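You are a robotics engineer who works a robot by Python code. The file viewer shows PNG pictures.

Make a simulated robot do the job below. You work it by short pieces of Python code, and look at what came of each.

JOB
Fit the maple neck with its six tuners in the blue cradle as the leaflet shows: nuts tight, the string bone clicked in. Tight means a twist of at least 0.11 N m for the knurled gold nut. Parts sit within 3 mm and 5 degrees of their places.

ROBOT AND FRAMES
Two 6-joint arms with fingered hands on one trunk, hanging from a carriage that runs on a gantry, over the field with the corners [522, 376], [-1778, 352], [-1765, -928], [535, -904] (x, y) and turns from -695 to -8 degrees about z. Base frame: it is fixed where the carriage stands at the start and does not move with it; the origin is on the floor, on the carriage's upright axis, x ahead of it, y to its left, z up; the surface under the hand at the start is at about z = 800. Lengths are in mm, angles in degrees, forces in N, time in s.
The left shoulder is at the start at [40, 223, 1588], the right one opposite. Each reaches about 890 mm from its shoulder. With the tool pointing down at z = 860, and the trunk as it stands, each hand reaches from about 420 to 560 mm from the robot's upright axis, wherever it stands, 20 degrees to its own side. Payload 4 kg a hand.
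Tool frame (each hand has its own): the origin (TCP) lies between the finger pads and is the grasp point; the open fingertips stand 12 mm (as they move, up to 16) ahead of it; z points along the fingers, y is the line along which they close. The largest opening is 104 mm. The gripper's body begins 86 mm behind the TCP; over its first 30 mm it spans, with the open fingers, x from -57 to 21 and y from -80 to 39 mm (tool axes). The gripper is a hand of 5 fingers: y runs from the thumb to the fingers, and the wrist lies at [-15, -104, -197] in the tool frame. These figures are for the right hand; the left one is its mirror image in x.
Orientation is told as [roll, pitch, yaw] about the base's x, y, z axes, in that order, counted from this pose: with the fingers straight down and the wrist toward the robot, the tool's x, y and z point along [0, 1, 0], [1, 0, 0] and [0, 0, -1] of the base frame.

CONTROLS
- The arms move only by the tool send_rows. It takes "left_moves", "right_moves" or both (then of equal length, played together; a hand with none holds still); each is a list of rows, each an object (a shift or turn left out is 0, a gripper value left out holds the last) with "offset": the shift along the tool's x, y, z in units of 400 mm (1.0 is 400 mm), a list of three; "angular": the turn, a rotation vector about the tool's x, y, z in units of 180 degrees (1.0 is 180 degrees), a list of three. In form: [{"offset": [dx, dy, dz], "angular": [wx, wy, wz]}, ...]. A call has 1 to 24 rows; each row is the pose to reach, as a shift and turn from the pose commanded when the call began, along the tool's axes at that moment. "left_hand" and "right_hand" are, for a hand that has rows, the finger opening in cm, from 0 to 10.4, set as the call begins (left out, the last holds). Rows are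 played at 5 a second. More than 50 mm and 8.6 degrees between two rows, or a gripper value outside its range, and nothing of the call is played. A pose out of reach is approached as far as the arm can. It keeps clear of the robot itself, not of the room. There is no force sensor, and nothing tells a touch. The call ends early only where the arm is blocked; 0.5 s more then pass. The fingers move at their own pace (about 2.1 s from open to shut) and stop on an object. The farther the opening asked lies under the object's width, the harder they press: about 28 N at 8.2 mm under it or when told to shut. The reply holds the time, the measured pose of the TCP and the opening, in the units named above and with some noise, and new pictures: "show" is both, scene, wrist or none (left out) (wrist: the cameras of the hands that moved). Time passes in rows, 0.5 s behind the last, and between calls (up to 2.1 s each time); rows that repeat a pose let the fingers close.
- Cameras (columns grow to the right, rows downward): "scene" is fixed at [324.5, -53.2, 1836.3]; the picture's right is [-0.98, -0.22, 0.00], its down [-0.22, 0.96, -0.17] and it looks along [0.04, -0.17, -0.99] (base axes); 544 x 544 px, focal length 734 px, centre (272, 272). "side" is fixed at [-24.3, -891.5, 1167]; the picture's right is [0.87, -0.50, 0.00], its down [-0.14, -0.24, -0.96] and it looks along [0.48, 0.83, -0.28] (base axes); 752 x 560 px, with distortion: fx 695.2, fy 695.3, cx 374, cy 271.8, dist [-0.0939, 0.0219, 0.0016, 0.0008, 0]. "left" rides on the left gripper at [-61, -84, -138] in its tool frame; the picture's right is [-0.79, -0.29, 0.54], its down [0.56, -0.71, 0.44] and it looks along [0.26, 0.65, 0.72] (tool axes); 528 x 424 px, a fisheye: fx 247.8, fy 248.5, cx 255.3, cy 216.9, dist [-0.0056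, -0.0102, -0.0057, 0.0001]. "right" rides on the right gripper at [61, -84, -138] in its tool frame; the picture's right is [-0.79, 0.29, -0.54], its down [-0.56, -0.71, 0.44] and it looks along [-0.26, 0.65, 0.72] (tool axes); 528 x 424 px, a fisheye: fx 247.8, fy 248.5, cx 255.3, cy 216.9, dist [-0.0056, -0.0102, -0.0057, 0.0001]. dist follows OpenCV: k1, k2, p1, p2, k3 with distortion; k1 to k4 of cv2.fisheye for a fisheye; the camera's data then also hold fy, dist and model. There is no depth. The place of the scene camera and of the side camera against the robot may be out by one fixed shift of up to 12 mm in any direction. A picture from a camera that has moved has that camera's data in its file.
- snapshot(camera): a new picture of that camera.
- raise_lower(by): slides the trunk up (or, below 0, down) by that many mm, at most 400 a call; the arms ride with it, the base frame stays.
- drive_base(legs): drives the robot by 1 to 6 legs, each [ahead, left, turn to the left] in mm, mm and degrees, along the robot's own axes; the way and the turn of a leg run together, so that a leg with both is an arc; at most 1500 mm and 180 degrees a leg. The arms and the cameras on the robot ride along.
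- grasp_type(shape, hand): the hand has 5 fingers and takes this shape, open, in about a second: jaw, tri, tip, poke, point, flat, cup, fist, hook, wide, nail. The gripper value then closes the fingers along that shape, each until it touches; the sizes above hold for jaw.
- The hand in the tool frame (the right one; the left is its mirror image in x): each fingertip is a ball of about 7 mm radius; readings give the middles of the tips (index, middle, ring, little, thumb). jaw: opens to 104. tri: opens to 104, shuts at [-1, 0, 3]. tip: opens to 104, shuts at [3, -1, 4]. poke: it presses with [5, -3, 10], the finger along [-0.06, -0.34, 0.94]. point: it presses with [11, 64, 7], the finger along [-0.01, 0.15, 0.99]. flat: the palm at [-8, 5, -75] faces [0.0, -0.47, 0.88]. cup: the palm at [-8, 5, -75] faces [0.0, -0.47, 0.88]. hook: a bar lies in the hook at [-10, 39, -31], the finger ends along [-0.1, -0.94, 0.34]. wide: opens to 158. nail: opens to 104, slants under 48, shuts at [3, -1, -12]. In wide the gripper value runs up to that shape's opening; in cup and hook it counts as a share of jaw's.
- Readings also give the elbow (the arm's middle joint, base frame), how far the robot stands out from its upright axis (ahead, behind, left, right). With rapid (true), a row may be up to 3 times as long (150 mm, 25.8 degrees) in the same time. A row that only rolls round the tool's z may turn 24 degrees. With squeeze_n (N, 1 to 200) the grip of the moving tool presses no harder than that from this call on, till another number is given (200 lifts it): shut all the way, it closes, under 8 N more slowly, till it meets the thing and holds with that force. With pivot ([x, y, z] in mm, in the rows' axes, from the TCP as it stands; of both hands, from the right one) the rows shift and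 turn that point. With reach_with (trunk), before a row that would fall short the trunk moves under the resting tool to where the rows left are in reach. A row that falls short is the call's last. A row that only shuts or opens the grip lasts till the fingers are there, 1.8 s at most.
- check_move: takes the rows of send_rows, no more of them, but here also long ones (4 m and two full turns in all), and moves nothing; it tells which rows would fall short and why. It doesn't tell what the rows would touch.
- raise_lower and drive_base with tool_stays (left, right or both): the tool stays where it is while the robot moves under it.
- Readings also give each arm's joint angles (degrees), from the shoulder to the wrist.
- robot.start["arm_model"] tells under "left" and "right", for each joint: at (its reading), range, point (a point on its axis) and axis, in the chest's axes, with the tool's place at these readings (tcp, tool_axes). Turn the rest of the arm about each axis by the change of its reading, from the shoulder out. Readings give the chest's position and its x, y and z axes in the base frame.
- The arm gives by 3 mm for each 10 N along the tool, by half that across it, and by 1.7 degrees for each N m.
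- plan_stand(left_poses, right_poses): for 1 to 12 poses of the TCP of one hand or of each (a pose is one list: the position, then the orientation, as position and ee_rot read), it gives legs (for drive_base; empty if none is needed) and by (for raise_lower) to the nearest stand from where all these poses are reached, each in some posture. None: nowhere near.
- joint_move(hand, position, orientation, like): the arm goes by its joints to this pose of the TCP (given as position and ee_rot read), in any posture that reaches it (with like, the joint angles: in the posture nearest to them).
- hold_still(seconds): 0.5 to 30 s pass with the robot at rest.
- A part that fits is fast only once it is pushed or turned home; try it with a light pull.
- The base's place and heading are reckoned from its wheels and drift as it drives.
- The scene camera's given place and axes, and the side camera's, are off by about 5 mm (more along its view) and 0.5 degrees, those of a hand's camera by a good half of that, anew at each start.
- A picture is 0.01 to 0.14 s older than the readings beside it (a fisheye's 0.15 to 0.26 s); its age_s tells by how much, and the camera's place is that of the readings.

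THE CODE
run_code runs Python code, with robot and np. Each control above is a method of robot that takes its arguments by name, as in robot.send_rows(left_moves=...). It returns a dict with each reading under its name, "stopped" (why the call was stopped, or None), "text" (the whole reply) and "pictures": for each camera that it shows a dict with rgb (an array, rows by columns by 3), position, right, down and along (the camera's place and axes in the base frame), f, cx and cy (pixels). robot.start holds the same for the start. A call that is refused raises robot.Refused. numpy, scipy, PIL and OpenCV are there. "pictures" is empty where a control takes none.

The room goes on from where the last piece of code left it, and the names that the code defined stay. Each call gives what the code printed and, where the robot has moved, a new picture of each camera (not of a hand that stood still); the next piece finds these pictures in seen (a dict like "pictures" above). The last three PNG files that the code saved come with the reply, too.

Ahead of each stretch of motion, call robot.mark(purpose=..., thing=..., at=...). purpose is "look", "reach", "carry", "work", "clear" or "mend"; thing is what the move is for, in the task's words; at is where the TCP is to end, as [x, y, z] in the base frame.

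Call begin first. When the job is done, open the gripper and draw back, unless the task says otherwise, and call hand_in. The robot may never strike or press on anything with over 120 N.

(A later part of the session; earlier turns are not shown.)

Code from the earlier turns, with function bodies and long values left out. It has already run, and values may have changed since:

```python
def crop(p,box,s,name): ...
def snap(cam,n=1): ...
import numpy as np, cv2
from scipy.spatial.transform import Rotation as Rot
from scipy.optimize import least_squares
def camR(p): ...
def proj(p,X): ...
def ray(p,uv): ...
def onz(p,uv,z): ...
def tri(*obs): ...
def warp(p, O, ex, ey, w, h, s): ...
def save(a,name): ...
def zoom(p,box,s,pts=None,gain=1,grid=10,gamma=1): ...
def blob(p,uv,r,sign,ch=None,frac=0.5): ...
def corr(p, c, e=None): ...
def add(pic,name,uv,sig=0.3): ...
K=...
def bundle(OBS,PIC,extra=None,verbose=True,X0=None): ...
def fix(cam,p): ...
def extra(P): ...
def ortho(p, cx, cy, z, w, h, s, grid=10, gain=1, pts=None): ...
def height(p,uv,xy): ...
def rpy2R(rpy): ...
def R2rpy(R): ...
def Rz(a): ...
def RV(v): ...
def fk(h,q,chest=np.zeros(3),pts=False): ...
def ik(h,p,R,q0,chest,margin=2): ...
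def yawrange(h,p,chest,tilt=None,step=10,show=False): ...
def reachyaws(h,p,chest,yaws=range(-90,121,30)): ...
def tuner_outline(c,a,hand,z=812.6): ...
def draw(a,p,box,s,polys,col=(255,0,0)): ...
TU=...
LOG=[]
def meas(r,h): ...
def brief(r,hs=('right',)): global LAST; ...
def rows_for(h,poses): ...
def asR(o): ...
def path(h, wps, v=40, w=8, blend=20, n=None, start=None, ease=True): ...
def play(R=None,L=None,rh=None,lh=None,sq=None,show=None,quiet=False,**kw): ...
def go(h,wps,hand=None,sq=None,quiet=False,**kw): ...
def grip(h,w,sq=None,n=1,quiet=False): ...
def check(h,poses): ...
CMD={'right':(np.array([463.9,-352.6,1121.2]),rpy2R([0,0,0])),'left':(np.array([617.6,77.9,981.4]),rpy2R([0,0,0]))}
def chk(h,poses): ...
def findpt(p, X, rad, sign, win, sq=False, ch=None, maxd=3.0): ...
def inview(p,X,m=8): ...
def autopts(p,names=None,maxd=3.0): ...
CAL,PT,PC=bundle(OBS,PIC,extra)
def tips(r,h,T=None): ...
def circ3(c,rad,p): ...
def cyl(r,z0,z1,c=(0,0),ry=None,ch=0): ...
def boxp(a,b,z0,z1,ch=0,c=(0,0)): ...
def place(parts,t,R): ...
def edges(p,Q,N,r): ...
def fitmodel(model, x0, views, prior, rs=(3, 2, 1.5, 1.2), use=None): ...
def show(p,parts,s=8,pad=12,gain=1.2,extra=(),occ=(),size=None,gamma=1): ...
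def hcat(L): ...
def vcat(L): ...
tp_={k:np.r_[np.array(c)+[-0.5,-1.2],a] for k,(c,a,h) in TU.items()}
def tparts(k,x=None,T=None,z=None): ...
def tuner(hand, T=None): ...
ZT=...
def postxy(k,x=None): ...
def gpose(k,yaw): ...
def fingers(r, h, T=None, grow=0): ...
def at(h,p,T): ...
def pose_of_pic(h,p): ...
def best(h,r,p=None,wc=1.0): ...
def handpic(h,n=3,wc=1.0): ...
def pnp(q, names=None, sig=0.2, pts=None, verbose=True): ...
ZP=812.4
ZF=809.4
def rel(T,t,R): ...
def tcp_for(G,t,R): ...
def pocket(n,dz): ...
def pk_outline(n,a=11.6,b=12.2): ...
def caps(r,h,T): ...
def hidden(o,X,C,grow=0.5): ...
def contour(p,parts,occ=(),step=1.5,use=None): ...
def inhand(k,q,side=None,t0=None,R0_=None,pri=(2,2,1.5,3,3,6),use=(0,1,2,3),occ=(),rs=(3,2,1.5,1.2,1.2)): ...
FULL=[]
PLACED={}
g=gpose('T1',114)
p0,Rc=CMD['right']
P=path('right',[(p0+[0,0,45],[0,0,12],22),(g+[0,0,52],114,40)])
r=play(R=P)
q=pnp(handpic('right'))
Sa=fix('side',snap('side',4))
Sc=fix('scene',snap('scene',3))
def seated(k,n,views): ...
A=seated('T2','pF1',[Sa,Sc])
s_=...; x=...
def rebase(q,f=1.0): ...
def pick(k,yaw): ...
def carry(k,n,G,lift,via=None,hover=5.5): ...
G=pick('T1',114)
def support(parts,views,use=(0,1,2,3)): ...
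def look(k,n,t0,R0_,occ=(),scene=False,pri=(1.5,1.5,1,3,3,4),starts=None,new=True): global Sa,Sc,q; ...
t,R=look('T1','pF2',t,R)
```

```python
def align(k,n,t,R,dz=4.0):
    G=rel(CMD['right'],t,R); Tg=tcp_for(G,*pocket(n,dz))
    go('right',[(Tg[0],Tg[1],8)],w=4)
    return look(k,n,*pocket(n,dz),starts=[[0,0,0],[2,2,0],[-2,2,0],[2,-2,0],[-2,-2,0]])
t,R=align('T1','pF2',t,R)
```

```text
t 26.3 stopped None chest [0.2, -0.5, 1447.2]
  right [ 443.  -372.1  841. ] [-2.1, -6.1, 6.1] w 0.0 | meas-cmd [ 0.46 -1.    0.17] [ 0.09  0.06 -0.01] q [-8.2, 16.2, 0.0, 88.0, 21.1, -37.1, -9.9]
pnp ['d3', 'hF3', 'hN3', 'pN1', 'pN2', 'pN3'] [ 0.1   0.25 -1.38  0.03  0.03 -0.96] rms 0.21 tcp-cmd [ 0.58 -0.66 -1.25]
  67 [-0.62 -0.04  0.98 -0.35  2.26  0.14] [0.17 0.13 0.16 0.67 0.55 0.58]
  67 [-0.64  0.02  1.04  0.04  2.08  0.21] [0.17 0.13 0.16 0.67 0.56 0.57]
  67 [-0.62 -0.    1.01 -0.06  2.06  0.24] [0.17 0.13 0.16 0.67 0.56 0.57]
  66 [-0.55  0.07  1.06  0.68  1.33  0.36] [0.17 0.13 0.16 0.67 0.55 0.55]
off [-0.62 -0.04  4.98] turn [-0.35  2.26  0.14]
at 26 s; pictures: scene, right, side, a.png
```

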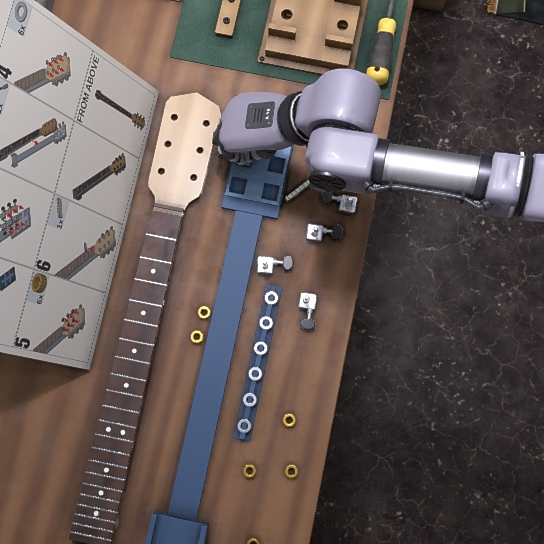

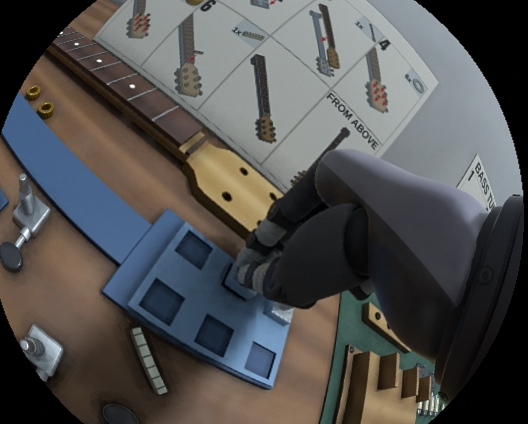

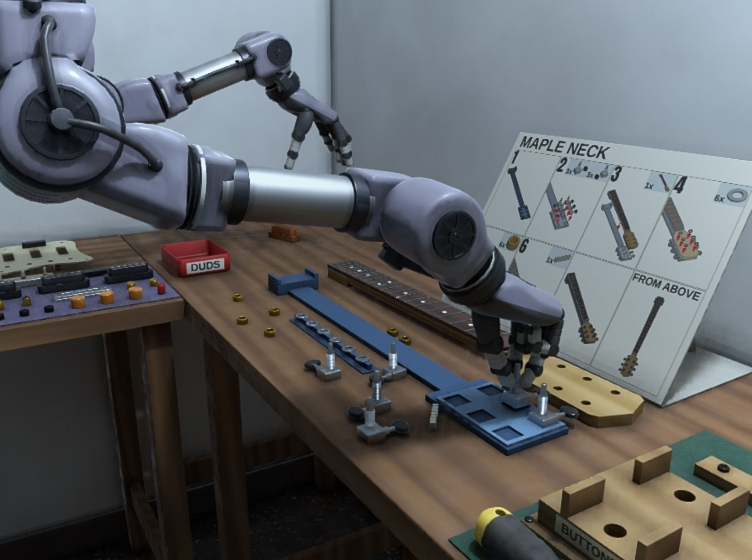

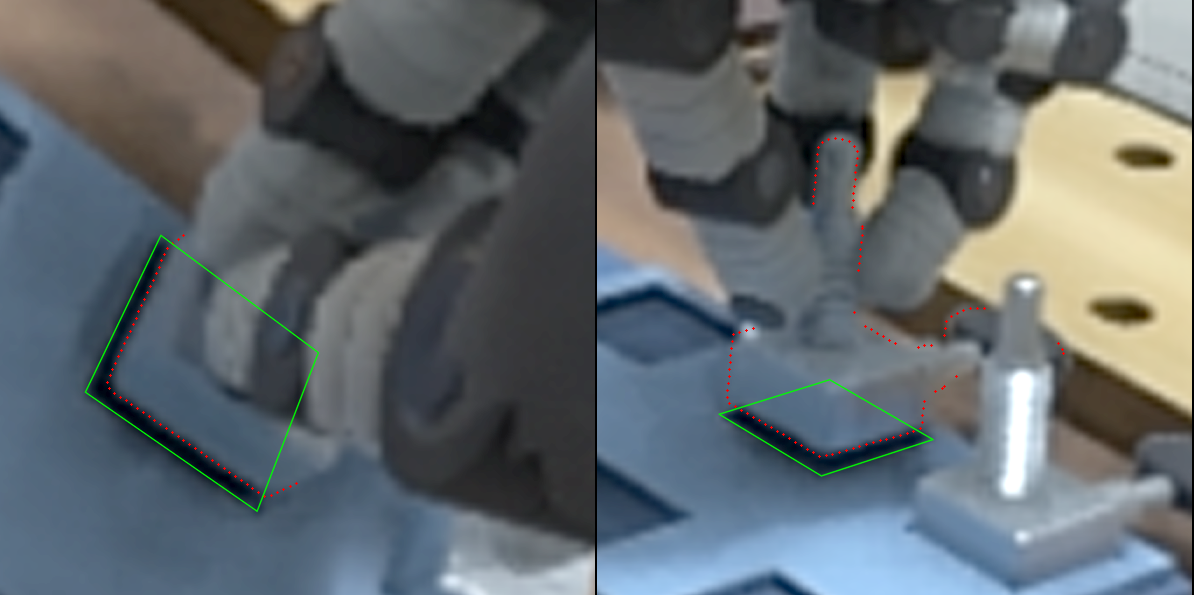

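```python
qold=q
print(q['raw']['age_s'],q['raw']['position'])
t2,R2=look('T1','pF2',*pocket('pF2',4.5),starts=[[0,0,0],[2,2,0],[-2,2,0]])
print(q['raw']['age_s'],q['raw']['position'],np.abs(q['rgb'].astype(float)-qold['rgb']).mean())
for i in range(3):
    s=robot.snapshot(camera='right')['pictures']['right']; print(s['age_s'],s['position'],np.abs(s['rgb'].astype(float)-q['rgb']).mean())
```

```text
0.19 [ 339.7 -317.6  967.2]
pnp ['d3', 'hF3', 'hN3', 'pN1', 'pN2', 'pN3'] [ 0.1   0.25 -1.38  0.03  0.03 -0.96] rms 0.21 tcp-cmd [ 0.58 -0.66 -1.25]
  67 [-0.64  0.02  0.54  0.05  1.99  0.14] [0.17 0.13 0.16 0.67 0.55 0.56]
  67 [-0.66  0.01  0.55 -0.08  2.14  0.09] [0.17 0.13 0.16 0.67 0.55 0.57]
  67 [-0.65  0.02  0.54  0.05  2.04  0.16] [0.17 0.13 0.16 0.67 0.55 0.57]
off [-0.64  0.02  5.04] turn [0.05 1.99 0.14]
0.19 [ 339.7 -317.6  967.2] 1.1919191919191918
0.19 [ 339.7 -317.6  967.2] 2.1951710501238804
0.19 [ 339.7 -317.6  967.2] 2.3085453592529066
0.19 [ 339.7 -317.6  967.2] 6.942148489613112
at 26 s; pictures: a.png
```

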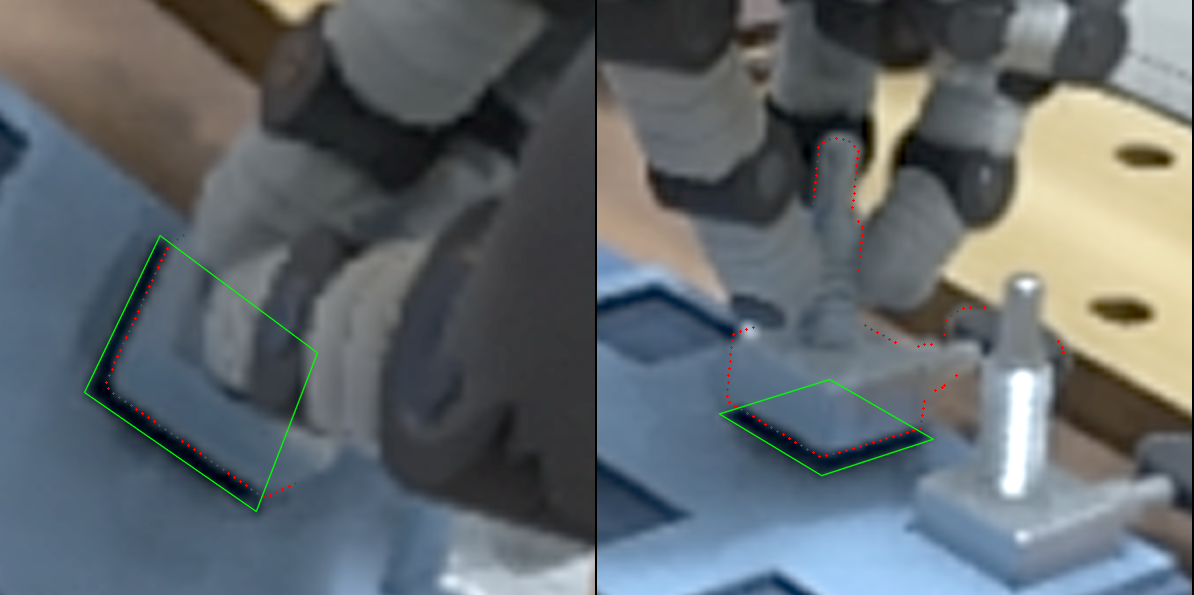

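```python
def settle(h,P,f=0.06):
    a=P[-2] if len(P)>1 else CMD[h]; b=P[-1]
    rv=Rot.from_matrix(a[1]@b[1].T).as_rotvec(); d=a[0]-b[0]; f=min(f,0.3/max(np.linalg.norm(d),1e-6))
    return P[:-1]+[(b[0]+d*f,Rot.from_rotvec(rv*f).as_matrix()@b[1]),b]
_path=path if '_path' not in globals() else _path
def path(h,wps,fine=False,**kw):
    P=_path(h,wps,**kw); return settle(h,P) if fine else P
def pnp(q,names=None,sig=0.2,pts=None,verbose=True,pr=(0.7,0.15)):
    h=q['h']; o=pts or autopts(q,names,maxd=4); T=q['T']
    if len(o)<2:
        print('pnp: too few',list(o)); return q
    X=np.array([PT[n] for n in o]); uv=np.array(list(o.values()))
    TT=lambda x:(T[0]+x[:3],RV(x[3:])@T[1])
    f=lambda x:np.r_[((proj(fix(h,at(h,q['raw'],TT(x))),X)-uv)/sig).ravel(),x[:3]/pr[0],x[3:]/pr[1]]
    s=least_squares(f,np.zeros(6),loss='soft_l1',f_scale=2); T2=TT(s.x)
    if verbose: print('pnp',len(o),s.x,'rms %.2f'%(np.sqrt(np.mean(s.fun[:-6]**2))*sig),'tcp-cmd',T2[0]-CMD[h][0])
    q2=fix(h,at(h,q['raw'],T2)); q2['T']=T2; q2['raw']=q['raw']; q2['h']=h; return q2
def lower(k,n,t,R):
    G=rel(CMD['right'],t,R); z0=t[2]-ZF
    P=[tcp_for(G,*pocket(n,z)) for z in(max(z0-0.3,4.0),3.6,1.8,-0.2)]
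    r=play(R=settle('right',P)); 
    q=handpic('right',4); Sa=fix('side',snap('side',4)); tt,RR=pocket(n,0); parts=place(tuner(TU[k][2]),tt,RR)
    save(hcat([show(v,parts,7,size=85,occ=caps(r,'right',q['T']),gamma=0.7) for v in(q,Sa)]),'a.png')
R2=RV([0,-0.3,0.5])@R2
lower('T1','pF2',t2,R2)
```

```text
t 27.6 stopped None chest [0.2, -0.6, 1447.2]
  right [ 443.4 -371.6  837. ] [-2.3, -8.0, 5.6] w 0.9 | meas-cmd [ 0.94 -0.54  1.52] [ 0.13 -0.16  0.1 ] q [-8.8, 15.7, 0.0, 87.1, 20.7, -33.6, -10.0]
at 28 s; pictures: scene, right, side, a.png
```

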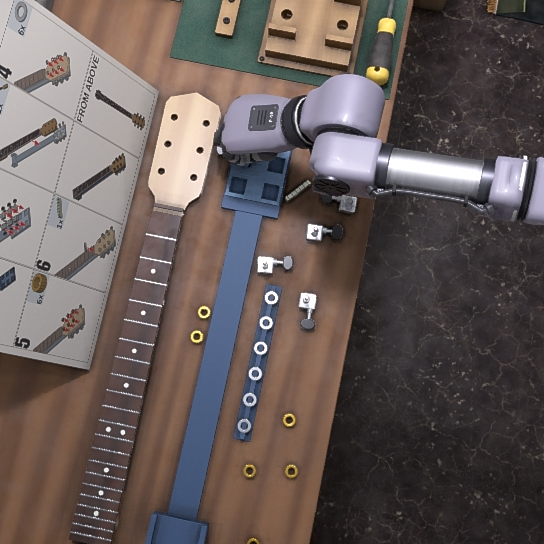

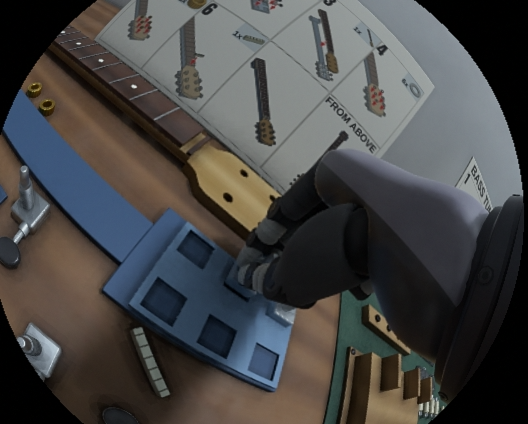

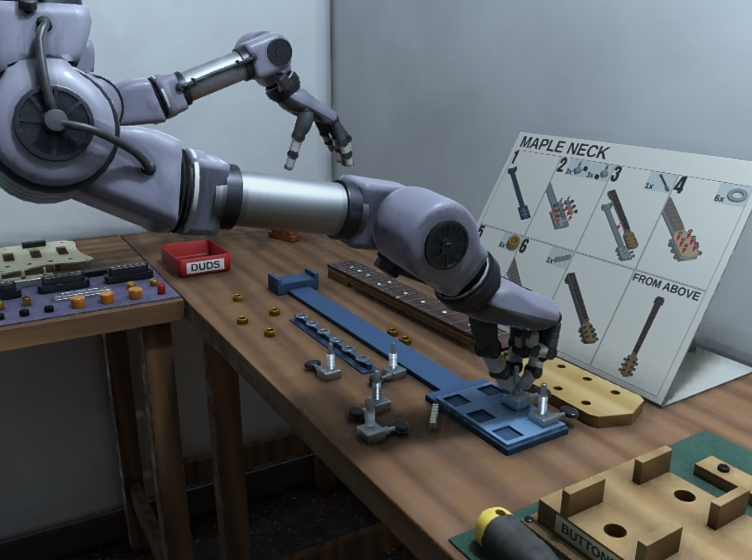

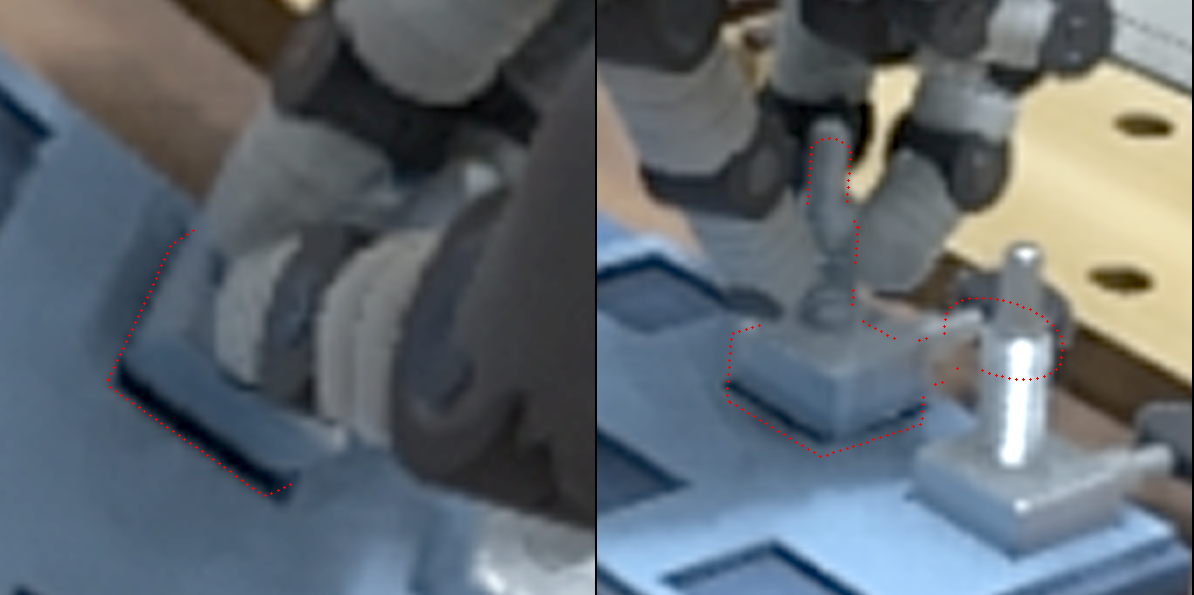

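```python
t,R=look('T1','pF2',*pocket('pF2',2.5)); print(LAST['right_fingertips'])
```

```text
pnp 8 [ 0.25  0.41  0.15  0.    0.   -0.01] rms 0.14 tcp-cmd [0.83 0.11 1.36]
  65 [ 1.48 -0.   -0.23 -3.87  0.49 -1.91] [0.18 0.13 0.17 0.78 0.62 0.64]
  62 [-0.18 -0.04 -0.85 -1.38  1.13 -1.77] [0.19 0.13 0.17 0.69 0.6  0.63]
  62 [ 0.5   0.13 -0.06 -2.23  6.21 -1.8 ] [0.21 0.13 0.18 0.67 0.64 0.7 ]
  62 [ 0.09  0.24  0.   -1.67 -5.12 -1.12] [0.17 0.12 0.15 0.71 0.51 0.57]
off [ 1.48 -0.    2.27] turn [-3.87  0.49 -1.91]
[[5.5, 4.3, 2.4], [-10.6, 10.6, 4.7], [-26.6, -5.0, -65.7], [-42.4, -7.3, -71.5], [0.1, -5.2, 3.0]]
at 28 s; pictures: a.png
```

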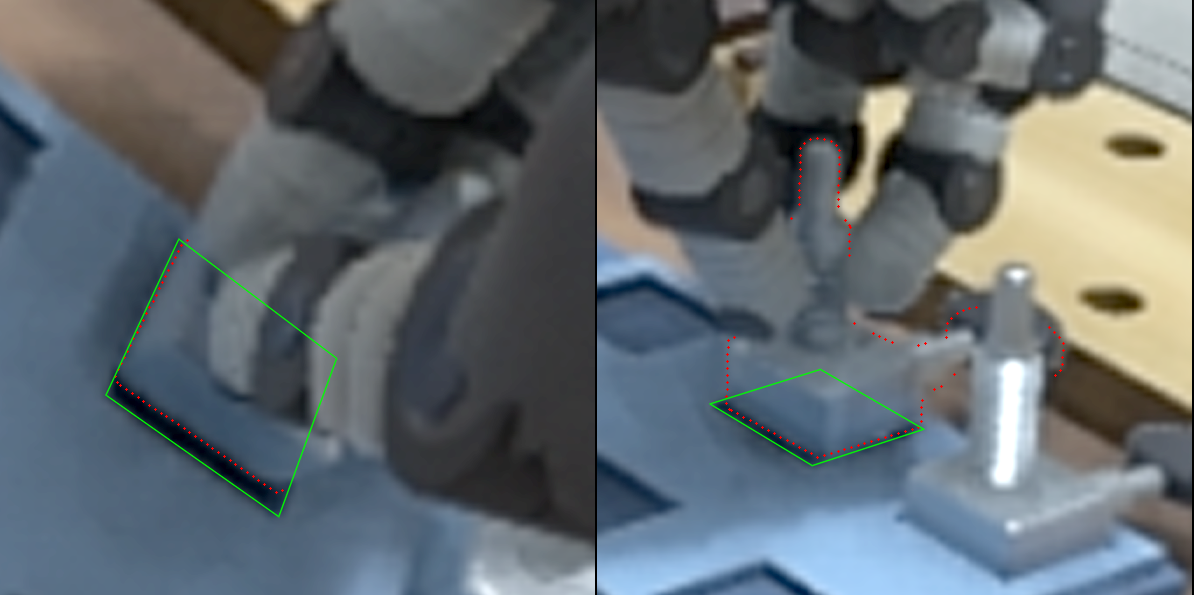

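```python
robot.mark(purpose='mend',thing='tuner',at=(CMD['right'][0]+[-1.3,-0.3,0]).tolist())
G=rel(CMD['right'],t,R)
def moved(d,rv,c):
    p,Rc=CMD['right']; M=RV(rv); return c+M@(p-c)+np.array(d),M@Rc
c=t.copy()
P=[moved([-0.4,0,1.8],[0.5,0.5,0.3],c),moved([-1.4,-0.3,1.9],[1.5,1.2,1],c),moved([-1.4,-0.3,0.8],[1.5,1.2,1],c),moved([-1.4,-0.3,-0.4],[1.5,1.2,1],c)]
r=play(R=settle('right',P)); print(r['right_fingertips'])
def view_in(k,n):
    q=pnp(handpic('right',4),names=['h','d']+[p for p in K if p not in FULL and p!=n]); Sa=fix('side',snap('side',4)); tt,RR=pocket(n,0); parts=place(tuner(TU[k][2]),tt,RR)
    save(hcat([show(v,parts,7,size=85,occ=caps(LAST,'right',q['T']),gamma=0.7) for v in(q,Sa)]),'a.png')
view_in('T1','pF2')
```

```text
t 28.6 stopped None chest [0.3, -0.4, 1447.2]
  right [ 442.4 -373.3  839.5] [-0.7, -7.0, 6.2] w 0.9 | meas-cmd [ 0.94 -1.22  4.16] [ 0.11 -0.2  -0.1 ] q [-8.5, 17.1, 0.0, 87.3, 24.7, -35.5, -11.6]
[[5.5, 4.3, 2.4], [-10.6, 10.6, 4.7], [-26.6, -5.0, -65.7], [-42.4, -7.3, -71.5], [0.1, -5.2, 3.0]]
pnp 6 [ 0.44  0.63 -0.81  0.05  0.01 -0.1 ] rms 0.06 tcp-cmd [ 0.63 -0.38  1.28]
at 29 s; pictures: scene, side, a.png
```

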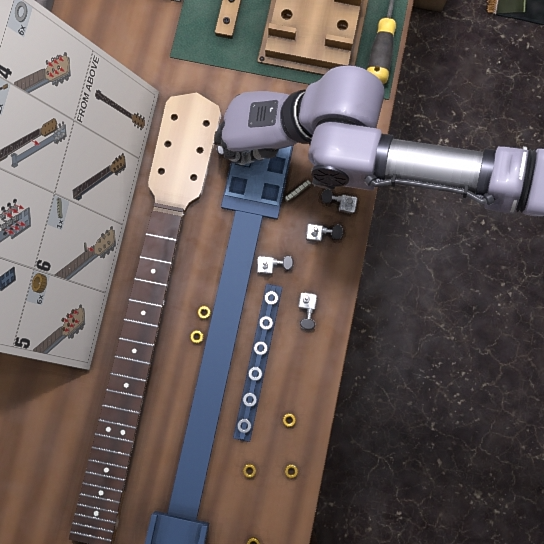

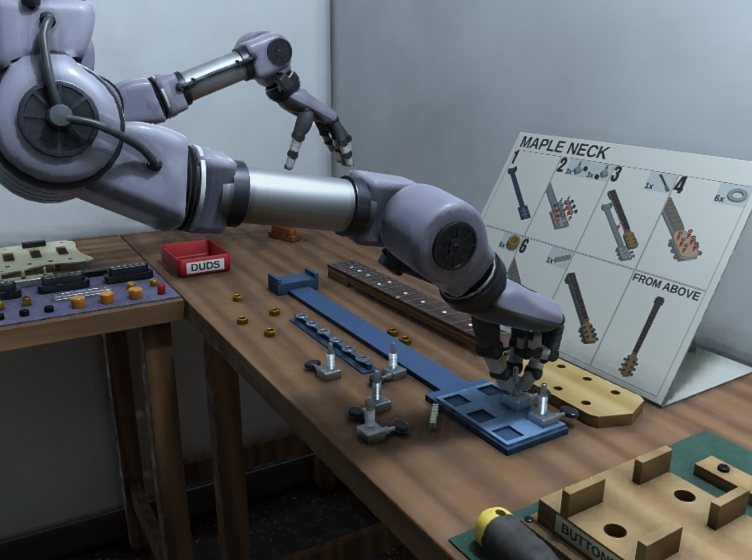

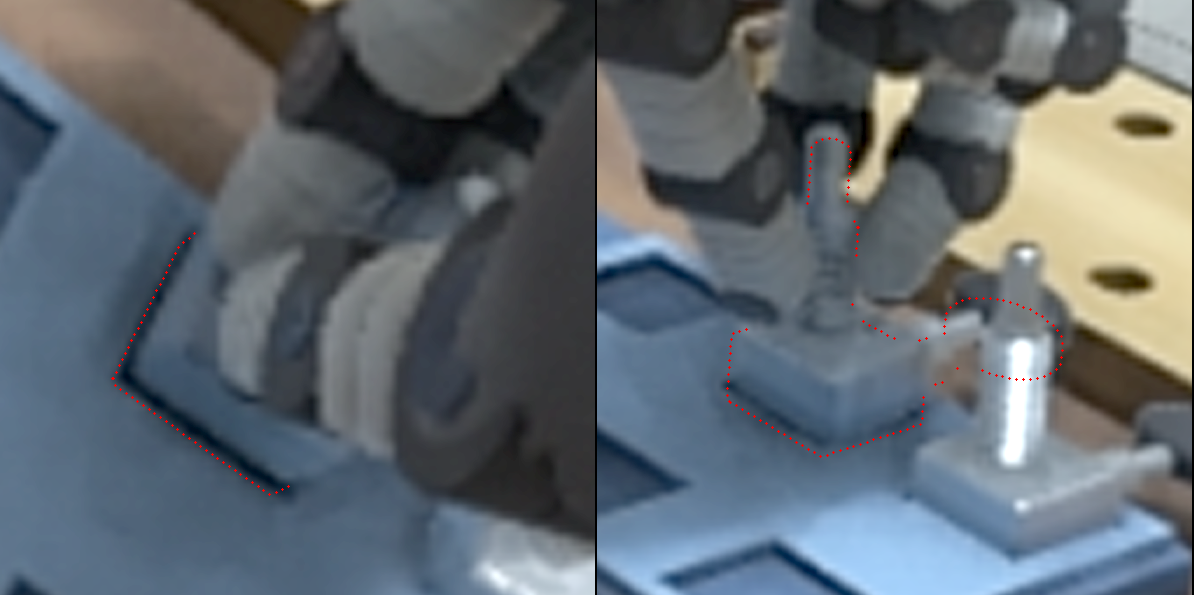

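```python
q=pnp(handpic('right',10),names=['h','d','pF3','pN']); Sa=fix('side',snap('side',10)); Sc=fix('scene',snap('scene',6))
c=PT['pF2']
def og(v,n,z=None,w=44,s=14,gain=2.0):
    c=PT[n]; a=ortho(v,c[0],c[1],z or ZP,w,w,s,gain=gain,grid=5)
    o=pk_outline(n,11.4,11.9); pts=np.c_[(c[1]+w/2-o[:,1])*s,(c[0]+w/2-o[:,0])*s]
    for p_ in pts: cv2.circle(a,tuple(np.round(p_).astype(int).tolist()),3,(0,255,0),-1)
    return a
save(vcat([hcat([og(q,'pF2'),og(Sa,'pF2',gain=1.6)]),hcat([og(q,'pN2'),og(Sa,'pF1',gain=1.1)])]),'b.png')
t,R=look('T1','pF2',*pocket('pF2',2.5),new=False)
print(fk('right',LAST['right_joint angles'],np.array([0,0,1447.2]))[0],CMD['right'][0])
```

```text
pnp 6 [ 0.45  0.63 -0.81  0.05  0.01 -0.1 ] rms 0.06 tcp-cmd [ 0.63 -0.38  1.27]
  66 [ 0.65 -0.26  0.54  0.86 -3.26  0.77] [0.19 0.13 0.19 0.66 0.5  0.54]
  65 [ 0.65 -0.31  0.5   0.45 -3.01  0.9 ] [0.19 0.13 0.19 0.66 0.5  0.54]
  64 [ 0.75 -0.61  0.03 -1.88 -1.53 -0.64] [0.18 0.13 0.19 0.76 0.62 0.56]
  62 [-0.74 -0.2   0.21  2.69 -2.83  1.47] [0.19 0.12 0.19 0.68 0.61 0.57]
off [ 0.65 -0.26  3.04] turn [ 0.86 -3.26  0.77]
[ 441.32 -372.9   838.13] [ 441.46 -372.08  835.34]
at 29 s; pictures: b.png, a.png
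```

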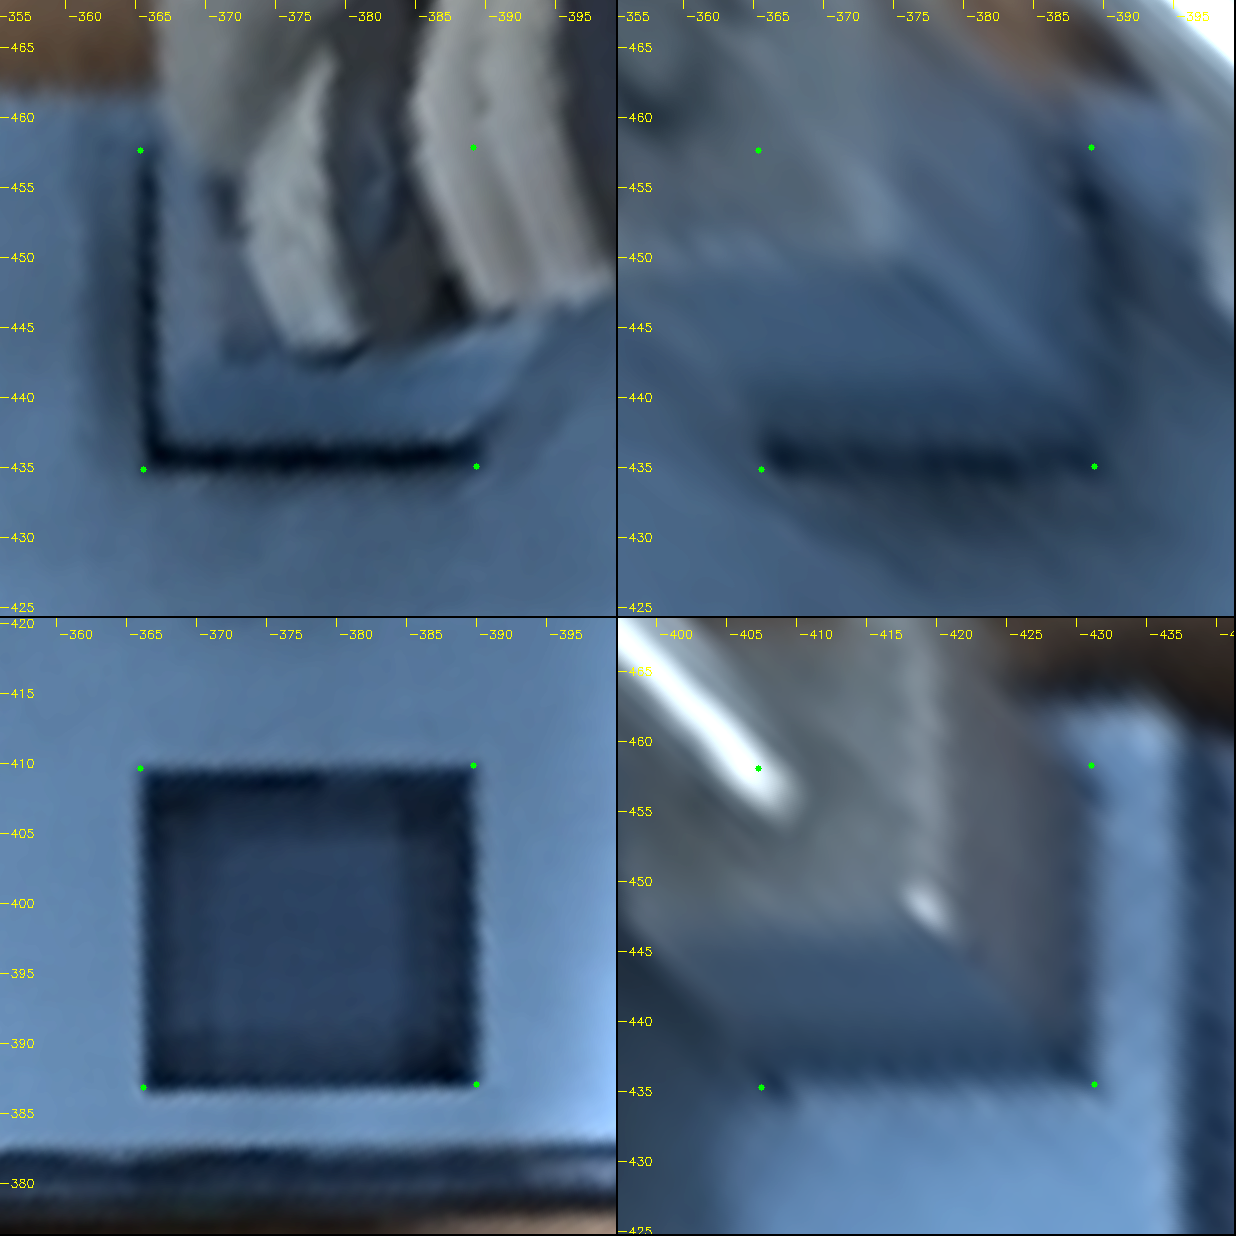

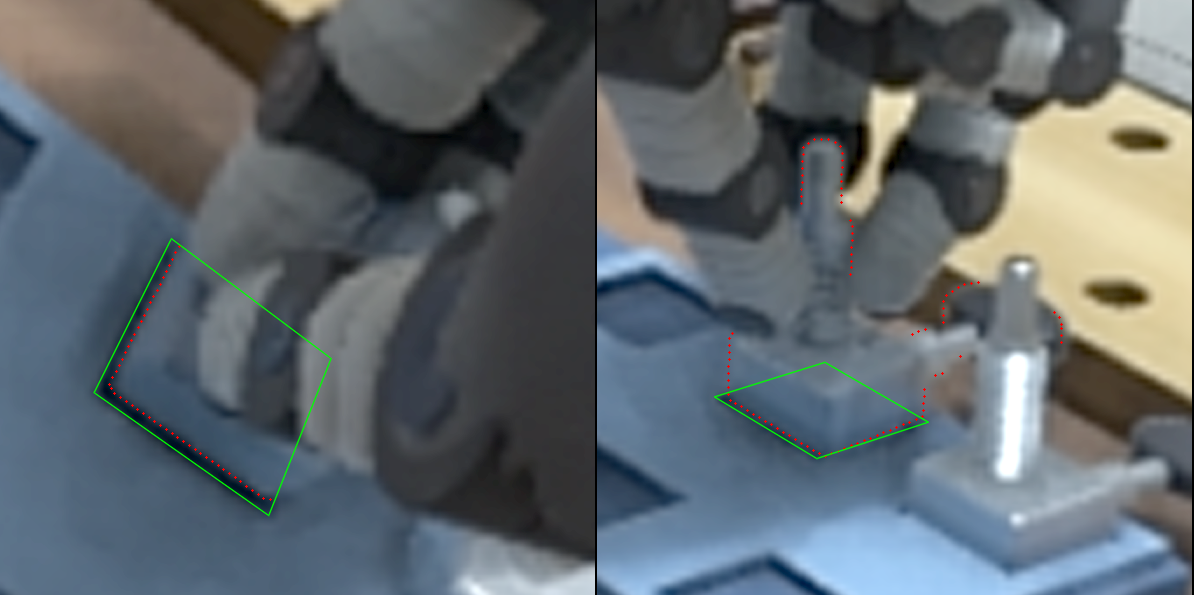

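```python
c=t.copy()
P=[moved([0,0,2.5],[0,0,0],c),moved([-0.8,0.5,3.4],[0,1.5,0],c)]
r=play(R=settle('right',P)+[P[-1]]); print(r['right_fingertips'])
t,R=look('T1','pF2',*pocket('pF2',3.5))
save(hcat([og(q,'pF2'),og(Sa,'pF2',gain=1.6)]),'b.png')
```

```text
t 29.5 stopped None chest [0.2, -0.4, 1447.2]
  right [ 442.3 -372.7  839.8] [-0.8, -5.3, 6.2] w 0.9 | meas-cmd [ 1.04 -1.12  0.92] [-0.18 -0.02 -0.11] q [-7.9, 16.9, 0.0, 87.5, 23.7, -37.6, -10.9]
[[5.5, 4.3, 2.4], [-10.6, 10.6, 4.7], [-26.6, -5.0, -65.7], [-42.4, -7.3, -71.5], [0.1, -5.2, 3.0]]
pnp 6 [-0.91  0.28 -0.66 -0.16  0.09 -0.21] rms 0.22 tcp-cmd [-0.31 -0.57 -0.27]
  67 [-0.81 -0.36 -0.35 -1.    1.31 -0.89] [0.17 0.12 0.16 0.68 0.57 0.54]
  66 [-0.72 -0.33 -0.33 -0.66  0.86 -0.83] [0.17 0.12 0.16 0.69 0.55 0.55]
  65 [-0.89 -0.11  0.02  0.94  0.03  0.83] [0.17 0.12 0.16 0.6  0.49 0.58]
  65 [-0.89 -0.13  0.    0.74  0.11  0.81] [0.17 0.12 0.16 0.6  0.47 0.58]
off [-0.81 -0.36  3.15] turn [-1.    1.31 -0.89]
at 30 s; pictures: scene, side, a.png, b.png
```

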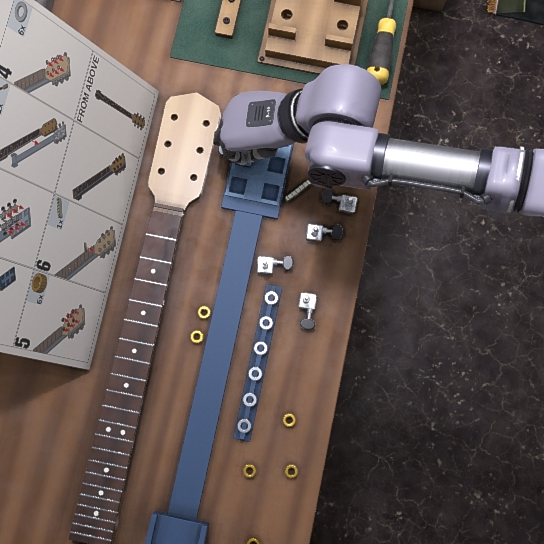

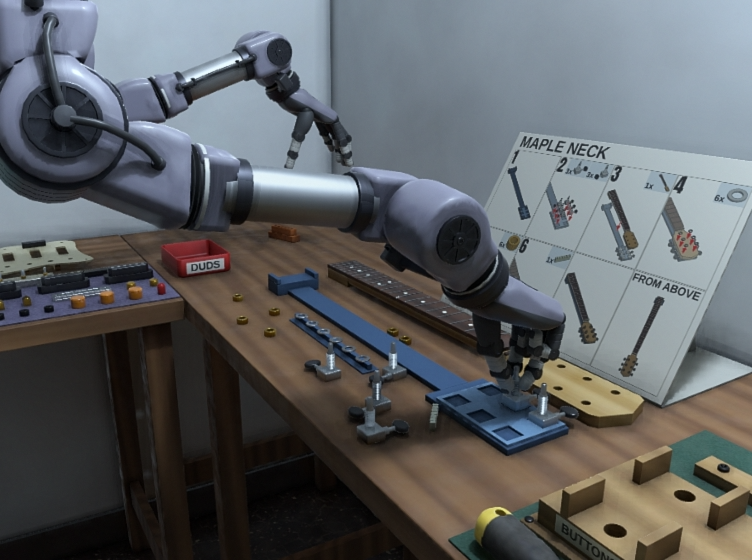

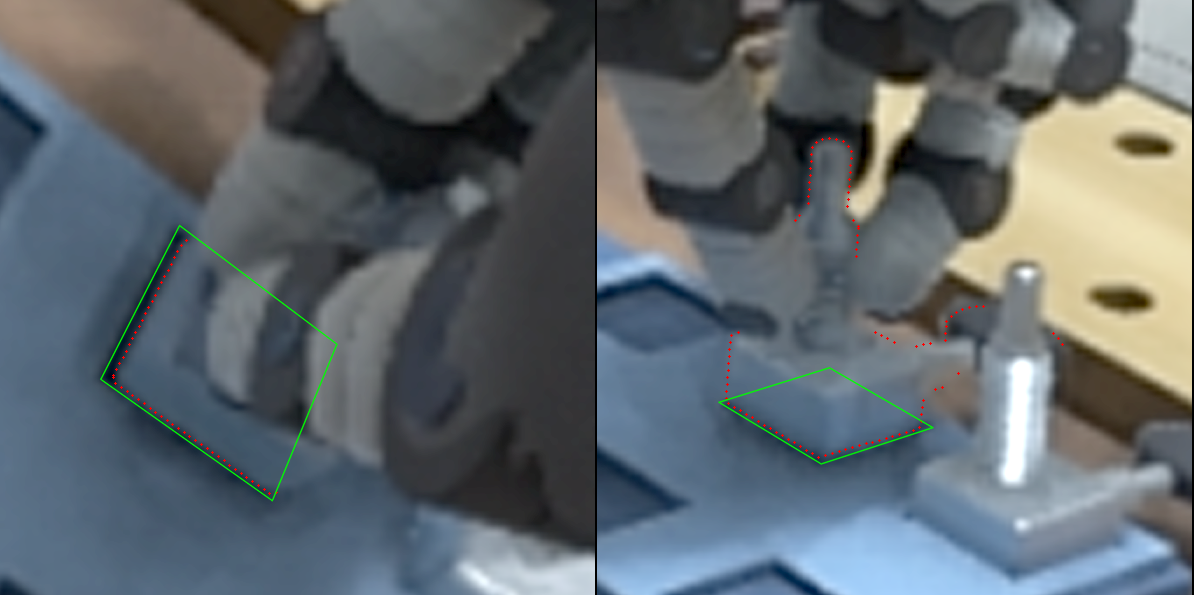

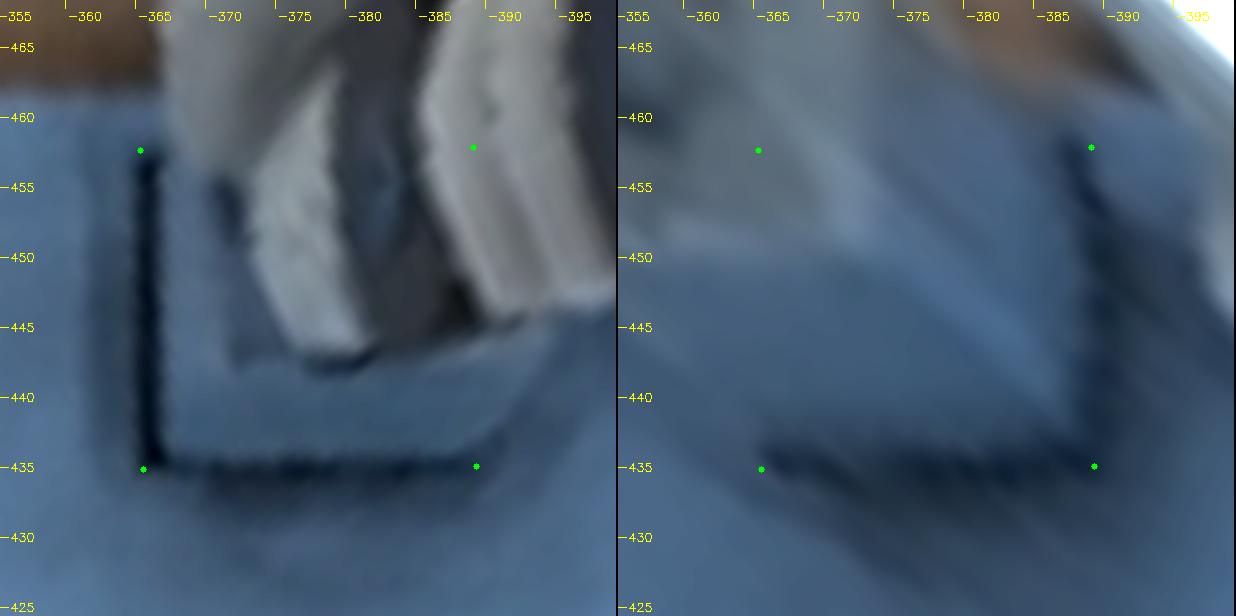

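```python
c=t.copy()
P=[moved([0.2,0.9,0.4],[0,0,0],c),moved([0.25,1.0,0],[0,0,0],c),moved([0.25,1.0,-1.7],[0,0,0],c),moved([0.25,0.9,-3.4],[0,0,0],c)]
r=play(R=settle('right',P)); print(r['right_fingertips'])
view_in('T1','pF2')
```

```text
t 30.6 stopped None chest [0.3, -0.8, 1447.3]
  right [ 442.4 -371.1  837.9] [-0.8, -5.6, 6.2] w 1.0 | meas-cmd [ 0.89 -0.42  2.42] [-0.14 -0.32 -0.11] q [-7.8, 16.6, 0.0, 87.2, 23.4, -37.3, -11.1]
[[5.5, 4.3, 2.4], [-10.6, 10.6, 4.7], [-26.6, -5.0, -65.7], [-42.4, -7.3, -71.5], [0.1, -5.2, 3.0]]
pnp 8 [-0.36 -0.11  0.48 -0.14  0.12 -0.13] rms 0.14 tcp-cmd [ 0.44 -0.24  2.23]
at 31 s; pictures: scene, side, a.png
```

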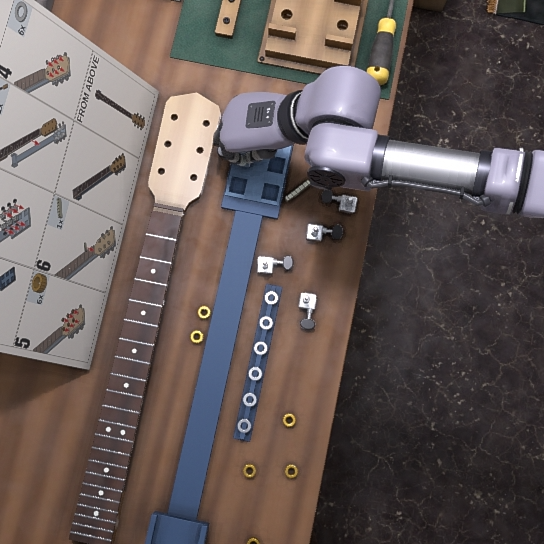

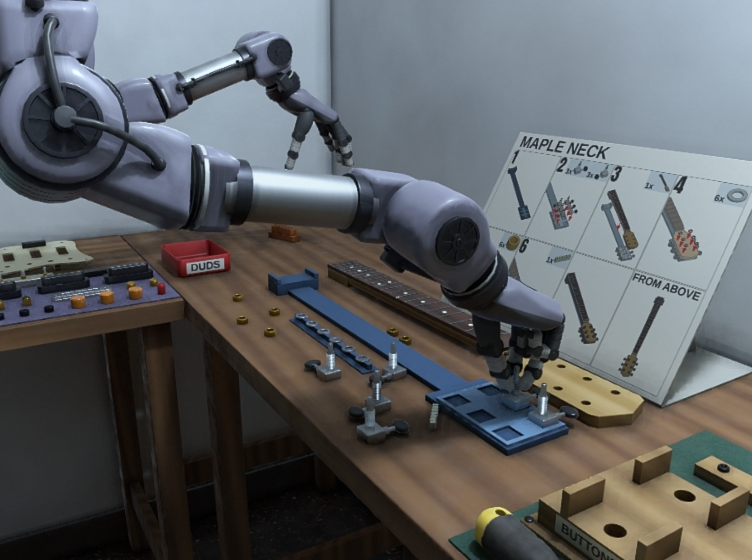

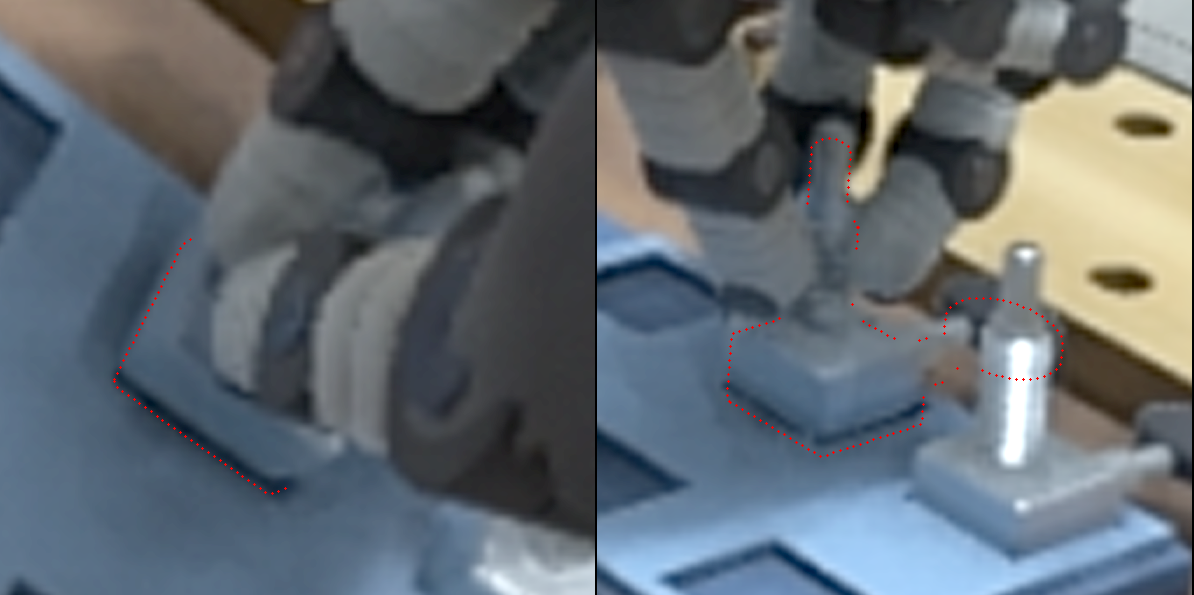

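```python
t,R=look('T1','pF2',*pocket('pF2',3.0))
save(hcat([og(q,'pF2'),og(Sa,'pF2',gain=1.6)]),'b.png')
for c_,r_ in LOG[-7:]:
    print(r_['clock'],c_['right'][0],np.array(r_['right_position'])-c_['right'][0],fk('right',r_['right_joint angles'],np.array([0,0,1447.2]))[0]-c_['right'][0])
print(LOG[-1][1]['text'])
```

```text
pnp 8 [-0.36 -0.11  0.48 -0.14  0.12 -0.13] rms 0.14 tcp-cmd [ 0.44 -0.24  2.23]
  66 [-0.14  1.41 -0.35  0.91  1.7   0.07] [0.17 0.14 0.17 0.76 0.65 0.61]
  66 [-0.14  1.38 -0.37  0.71  1.8   0.07] [0.17 0.14 0.17 0.76 0.66 0.61]
  66 [-0.2   1.69  0.03  2.9   0.32  2.01] [0.17 0.13 0.17 0.59 0.51 0.59]
  65 [-0.19  1.72  0.05  3.09  0.2   2.01] [0.17 0.13 0.17 0.59 0.51 0.59]
off [-0.14  1.41  2.65] turn [0.91 1.7  0.07]
20.7 [ 319.58 -470.46  828.45] [-0.68  1.26  2.45] [-1.47  1.25  2.36]
25.5 [ 445.67 -372.56  841.68] [-1.77  0.06 -1.58] [-0.33 -0.56 -0.05]
26.3 [ 442.54 -371.1   840.83] [ 0.46 -1.    0.17] [ 0.35 -0.48  1.12]
27.6 [ 442.46 -371.06  835.48] [ 0.94 -0.54  1.52] [0.78 0.08 2.53]
28.6 [ 441.46 -372.08  835.34] [ 0.94 -1.22  4.16] [-0.14 -0.82  2.79]
29.5 [ 441.26 -371.58  838.88] [ 1.04 -1.12  0.92] [ 0.64 -0.63  0.61]
30.6 [ 441.51 -370.68  835.48] [ 0.89 -0.42  2.42] [ 0.86 -0.46  2.63]
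clock: 30.6
left_position: [530.2, 278.7, 993.3]
left_ee_rot: [-0.1, 0.0, 0.1]
left_gripper_width: 103.8
left_shape: jaw
left_fingertips: [[-11.1, 58.1, 3.6], [10.6, 59.0, 3.5], [30.7, 58.8, 0.3], [54.1, 55.3, -17.7], [-0.5, -58.9, 1.6]]
left_joint angles: [9.4, 1.8, 0.0, 100.6, 1.7, -73.0, 0.3]
left_elbow: [123.6, 233.1, 1108.9]
right_position: [442.4, -371.1, 837.9]
right_ee_rot: [-0.8, -5.6, 6.2]
right_gripper_width: 1.0
right_shape: tri
right_fingertips: [[5.5, 4.3, 2.4], [-10.6, 10.6, 4.7], [-26.6, -5.0, -65.7], [-42.4, -7.3, -71.5], [0.1, -5.2, 3.0]]
right_joint angles: [-7.8, 16.6, 0.0, 87.2, 23.4, -37.3, -11.1]
right_elbow: [23.8, -318.6, 1116.5]
right joints allow a turn about the tool's z of: [180.0, -150.0]
trunk travel left (down, up): [-619.0, 181.0]
robot x, y, heading: [0.2, 1.9, -0.0]
stands out: [607.0, 94.0, 342.0, 437.0]
chest position: [0.3, -0.8, 1447.3]
chest axes: [[1.0, -0.0001, 0.0001], [0.0001, 1.0, -0.0005], [-0.0001, 0.0005, 1.0]]
at 31 s; pictures: a.png, b.png
```

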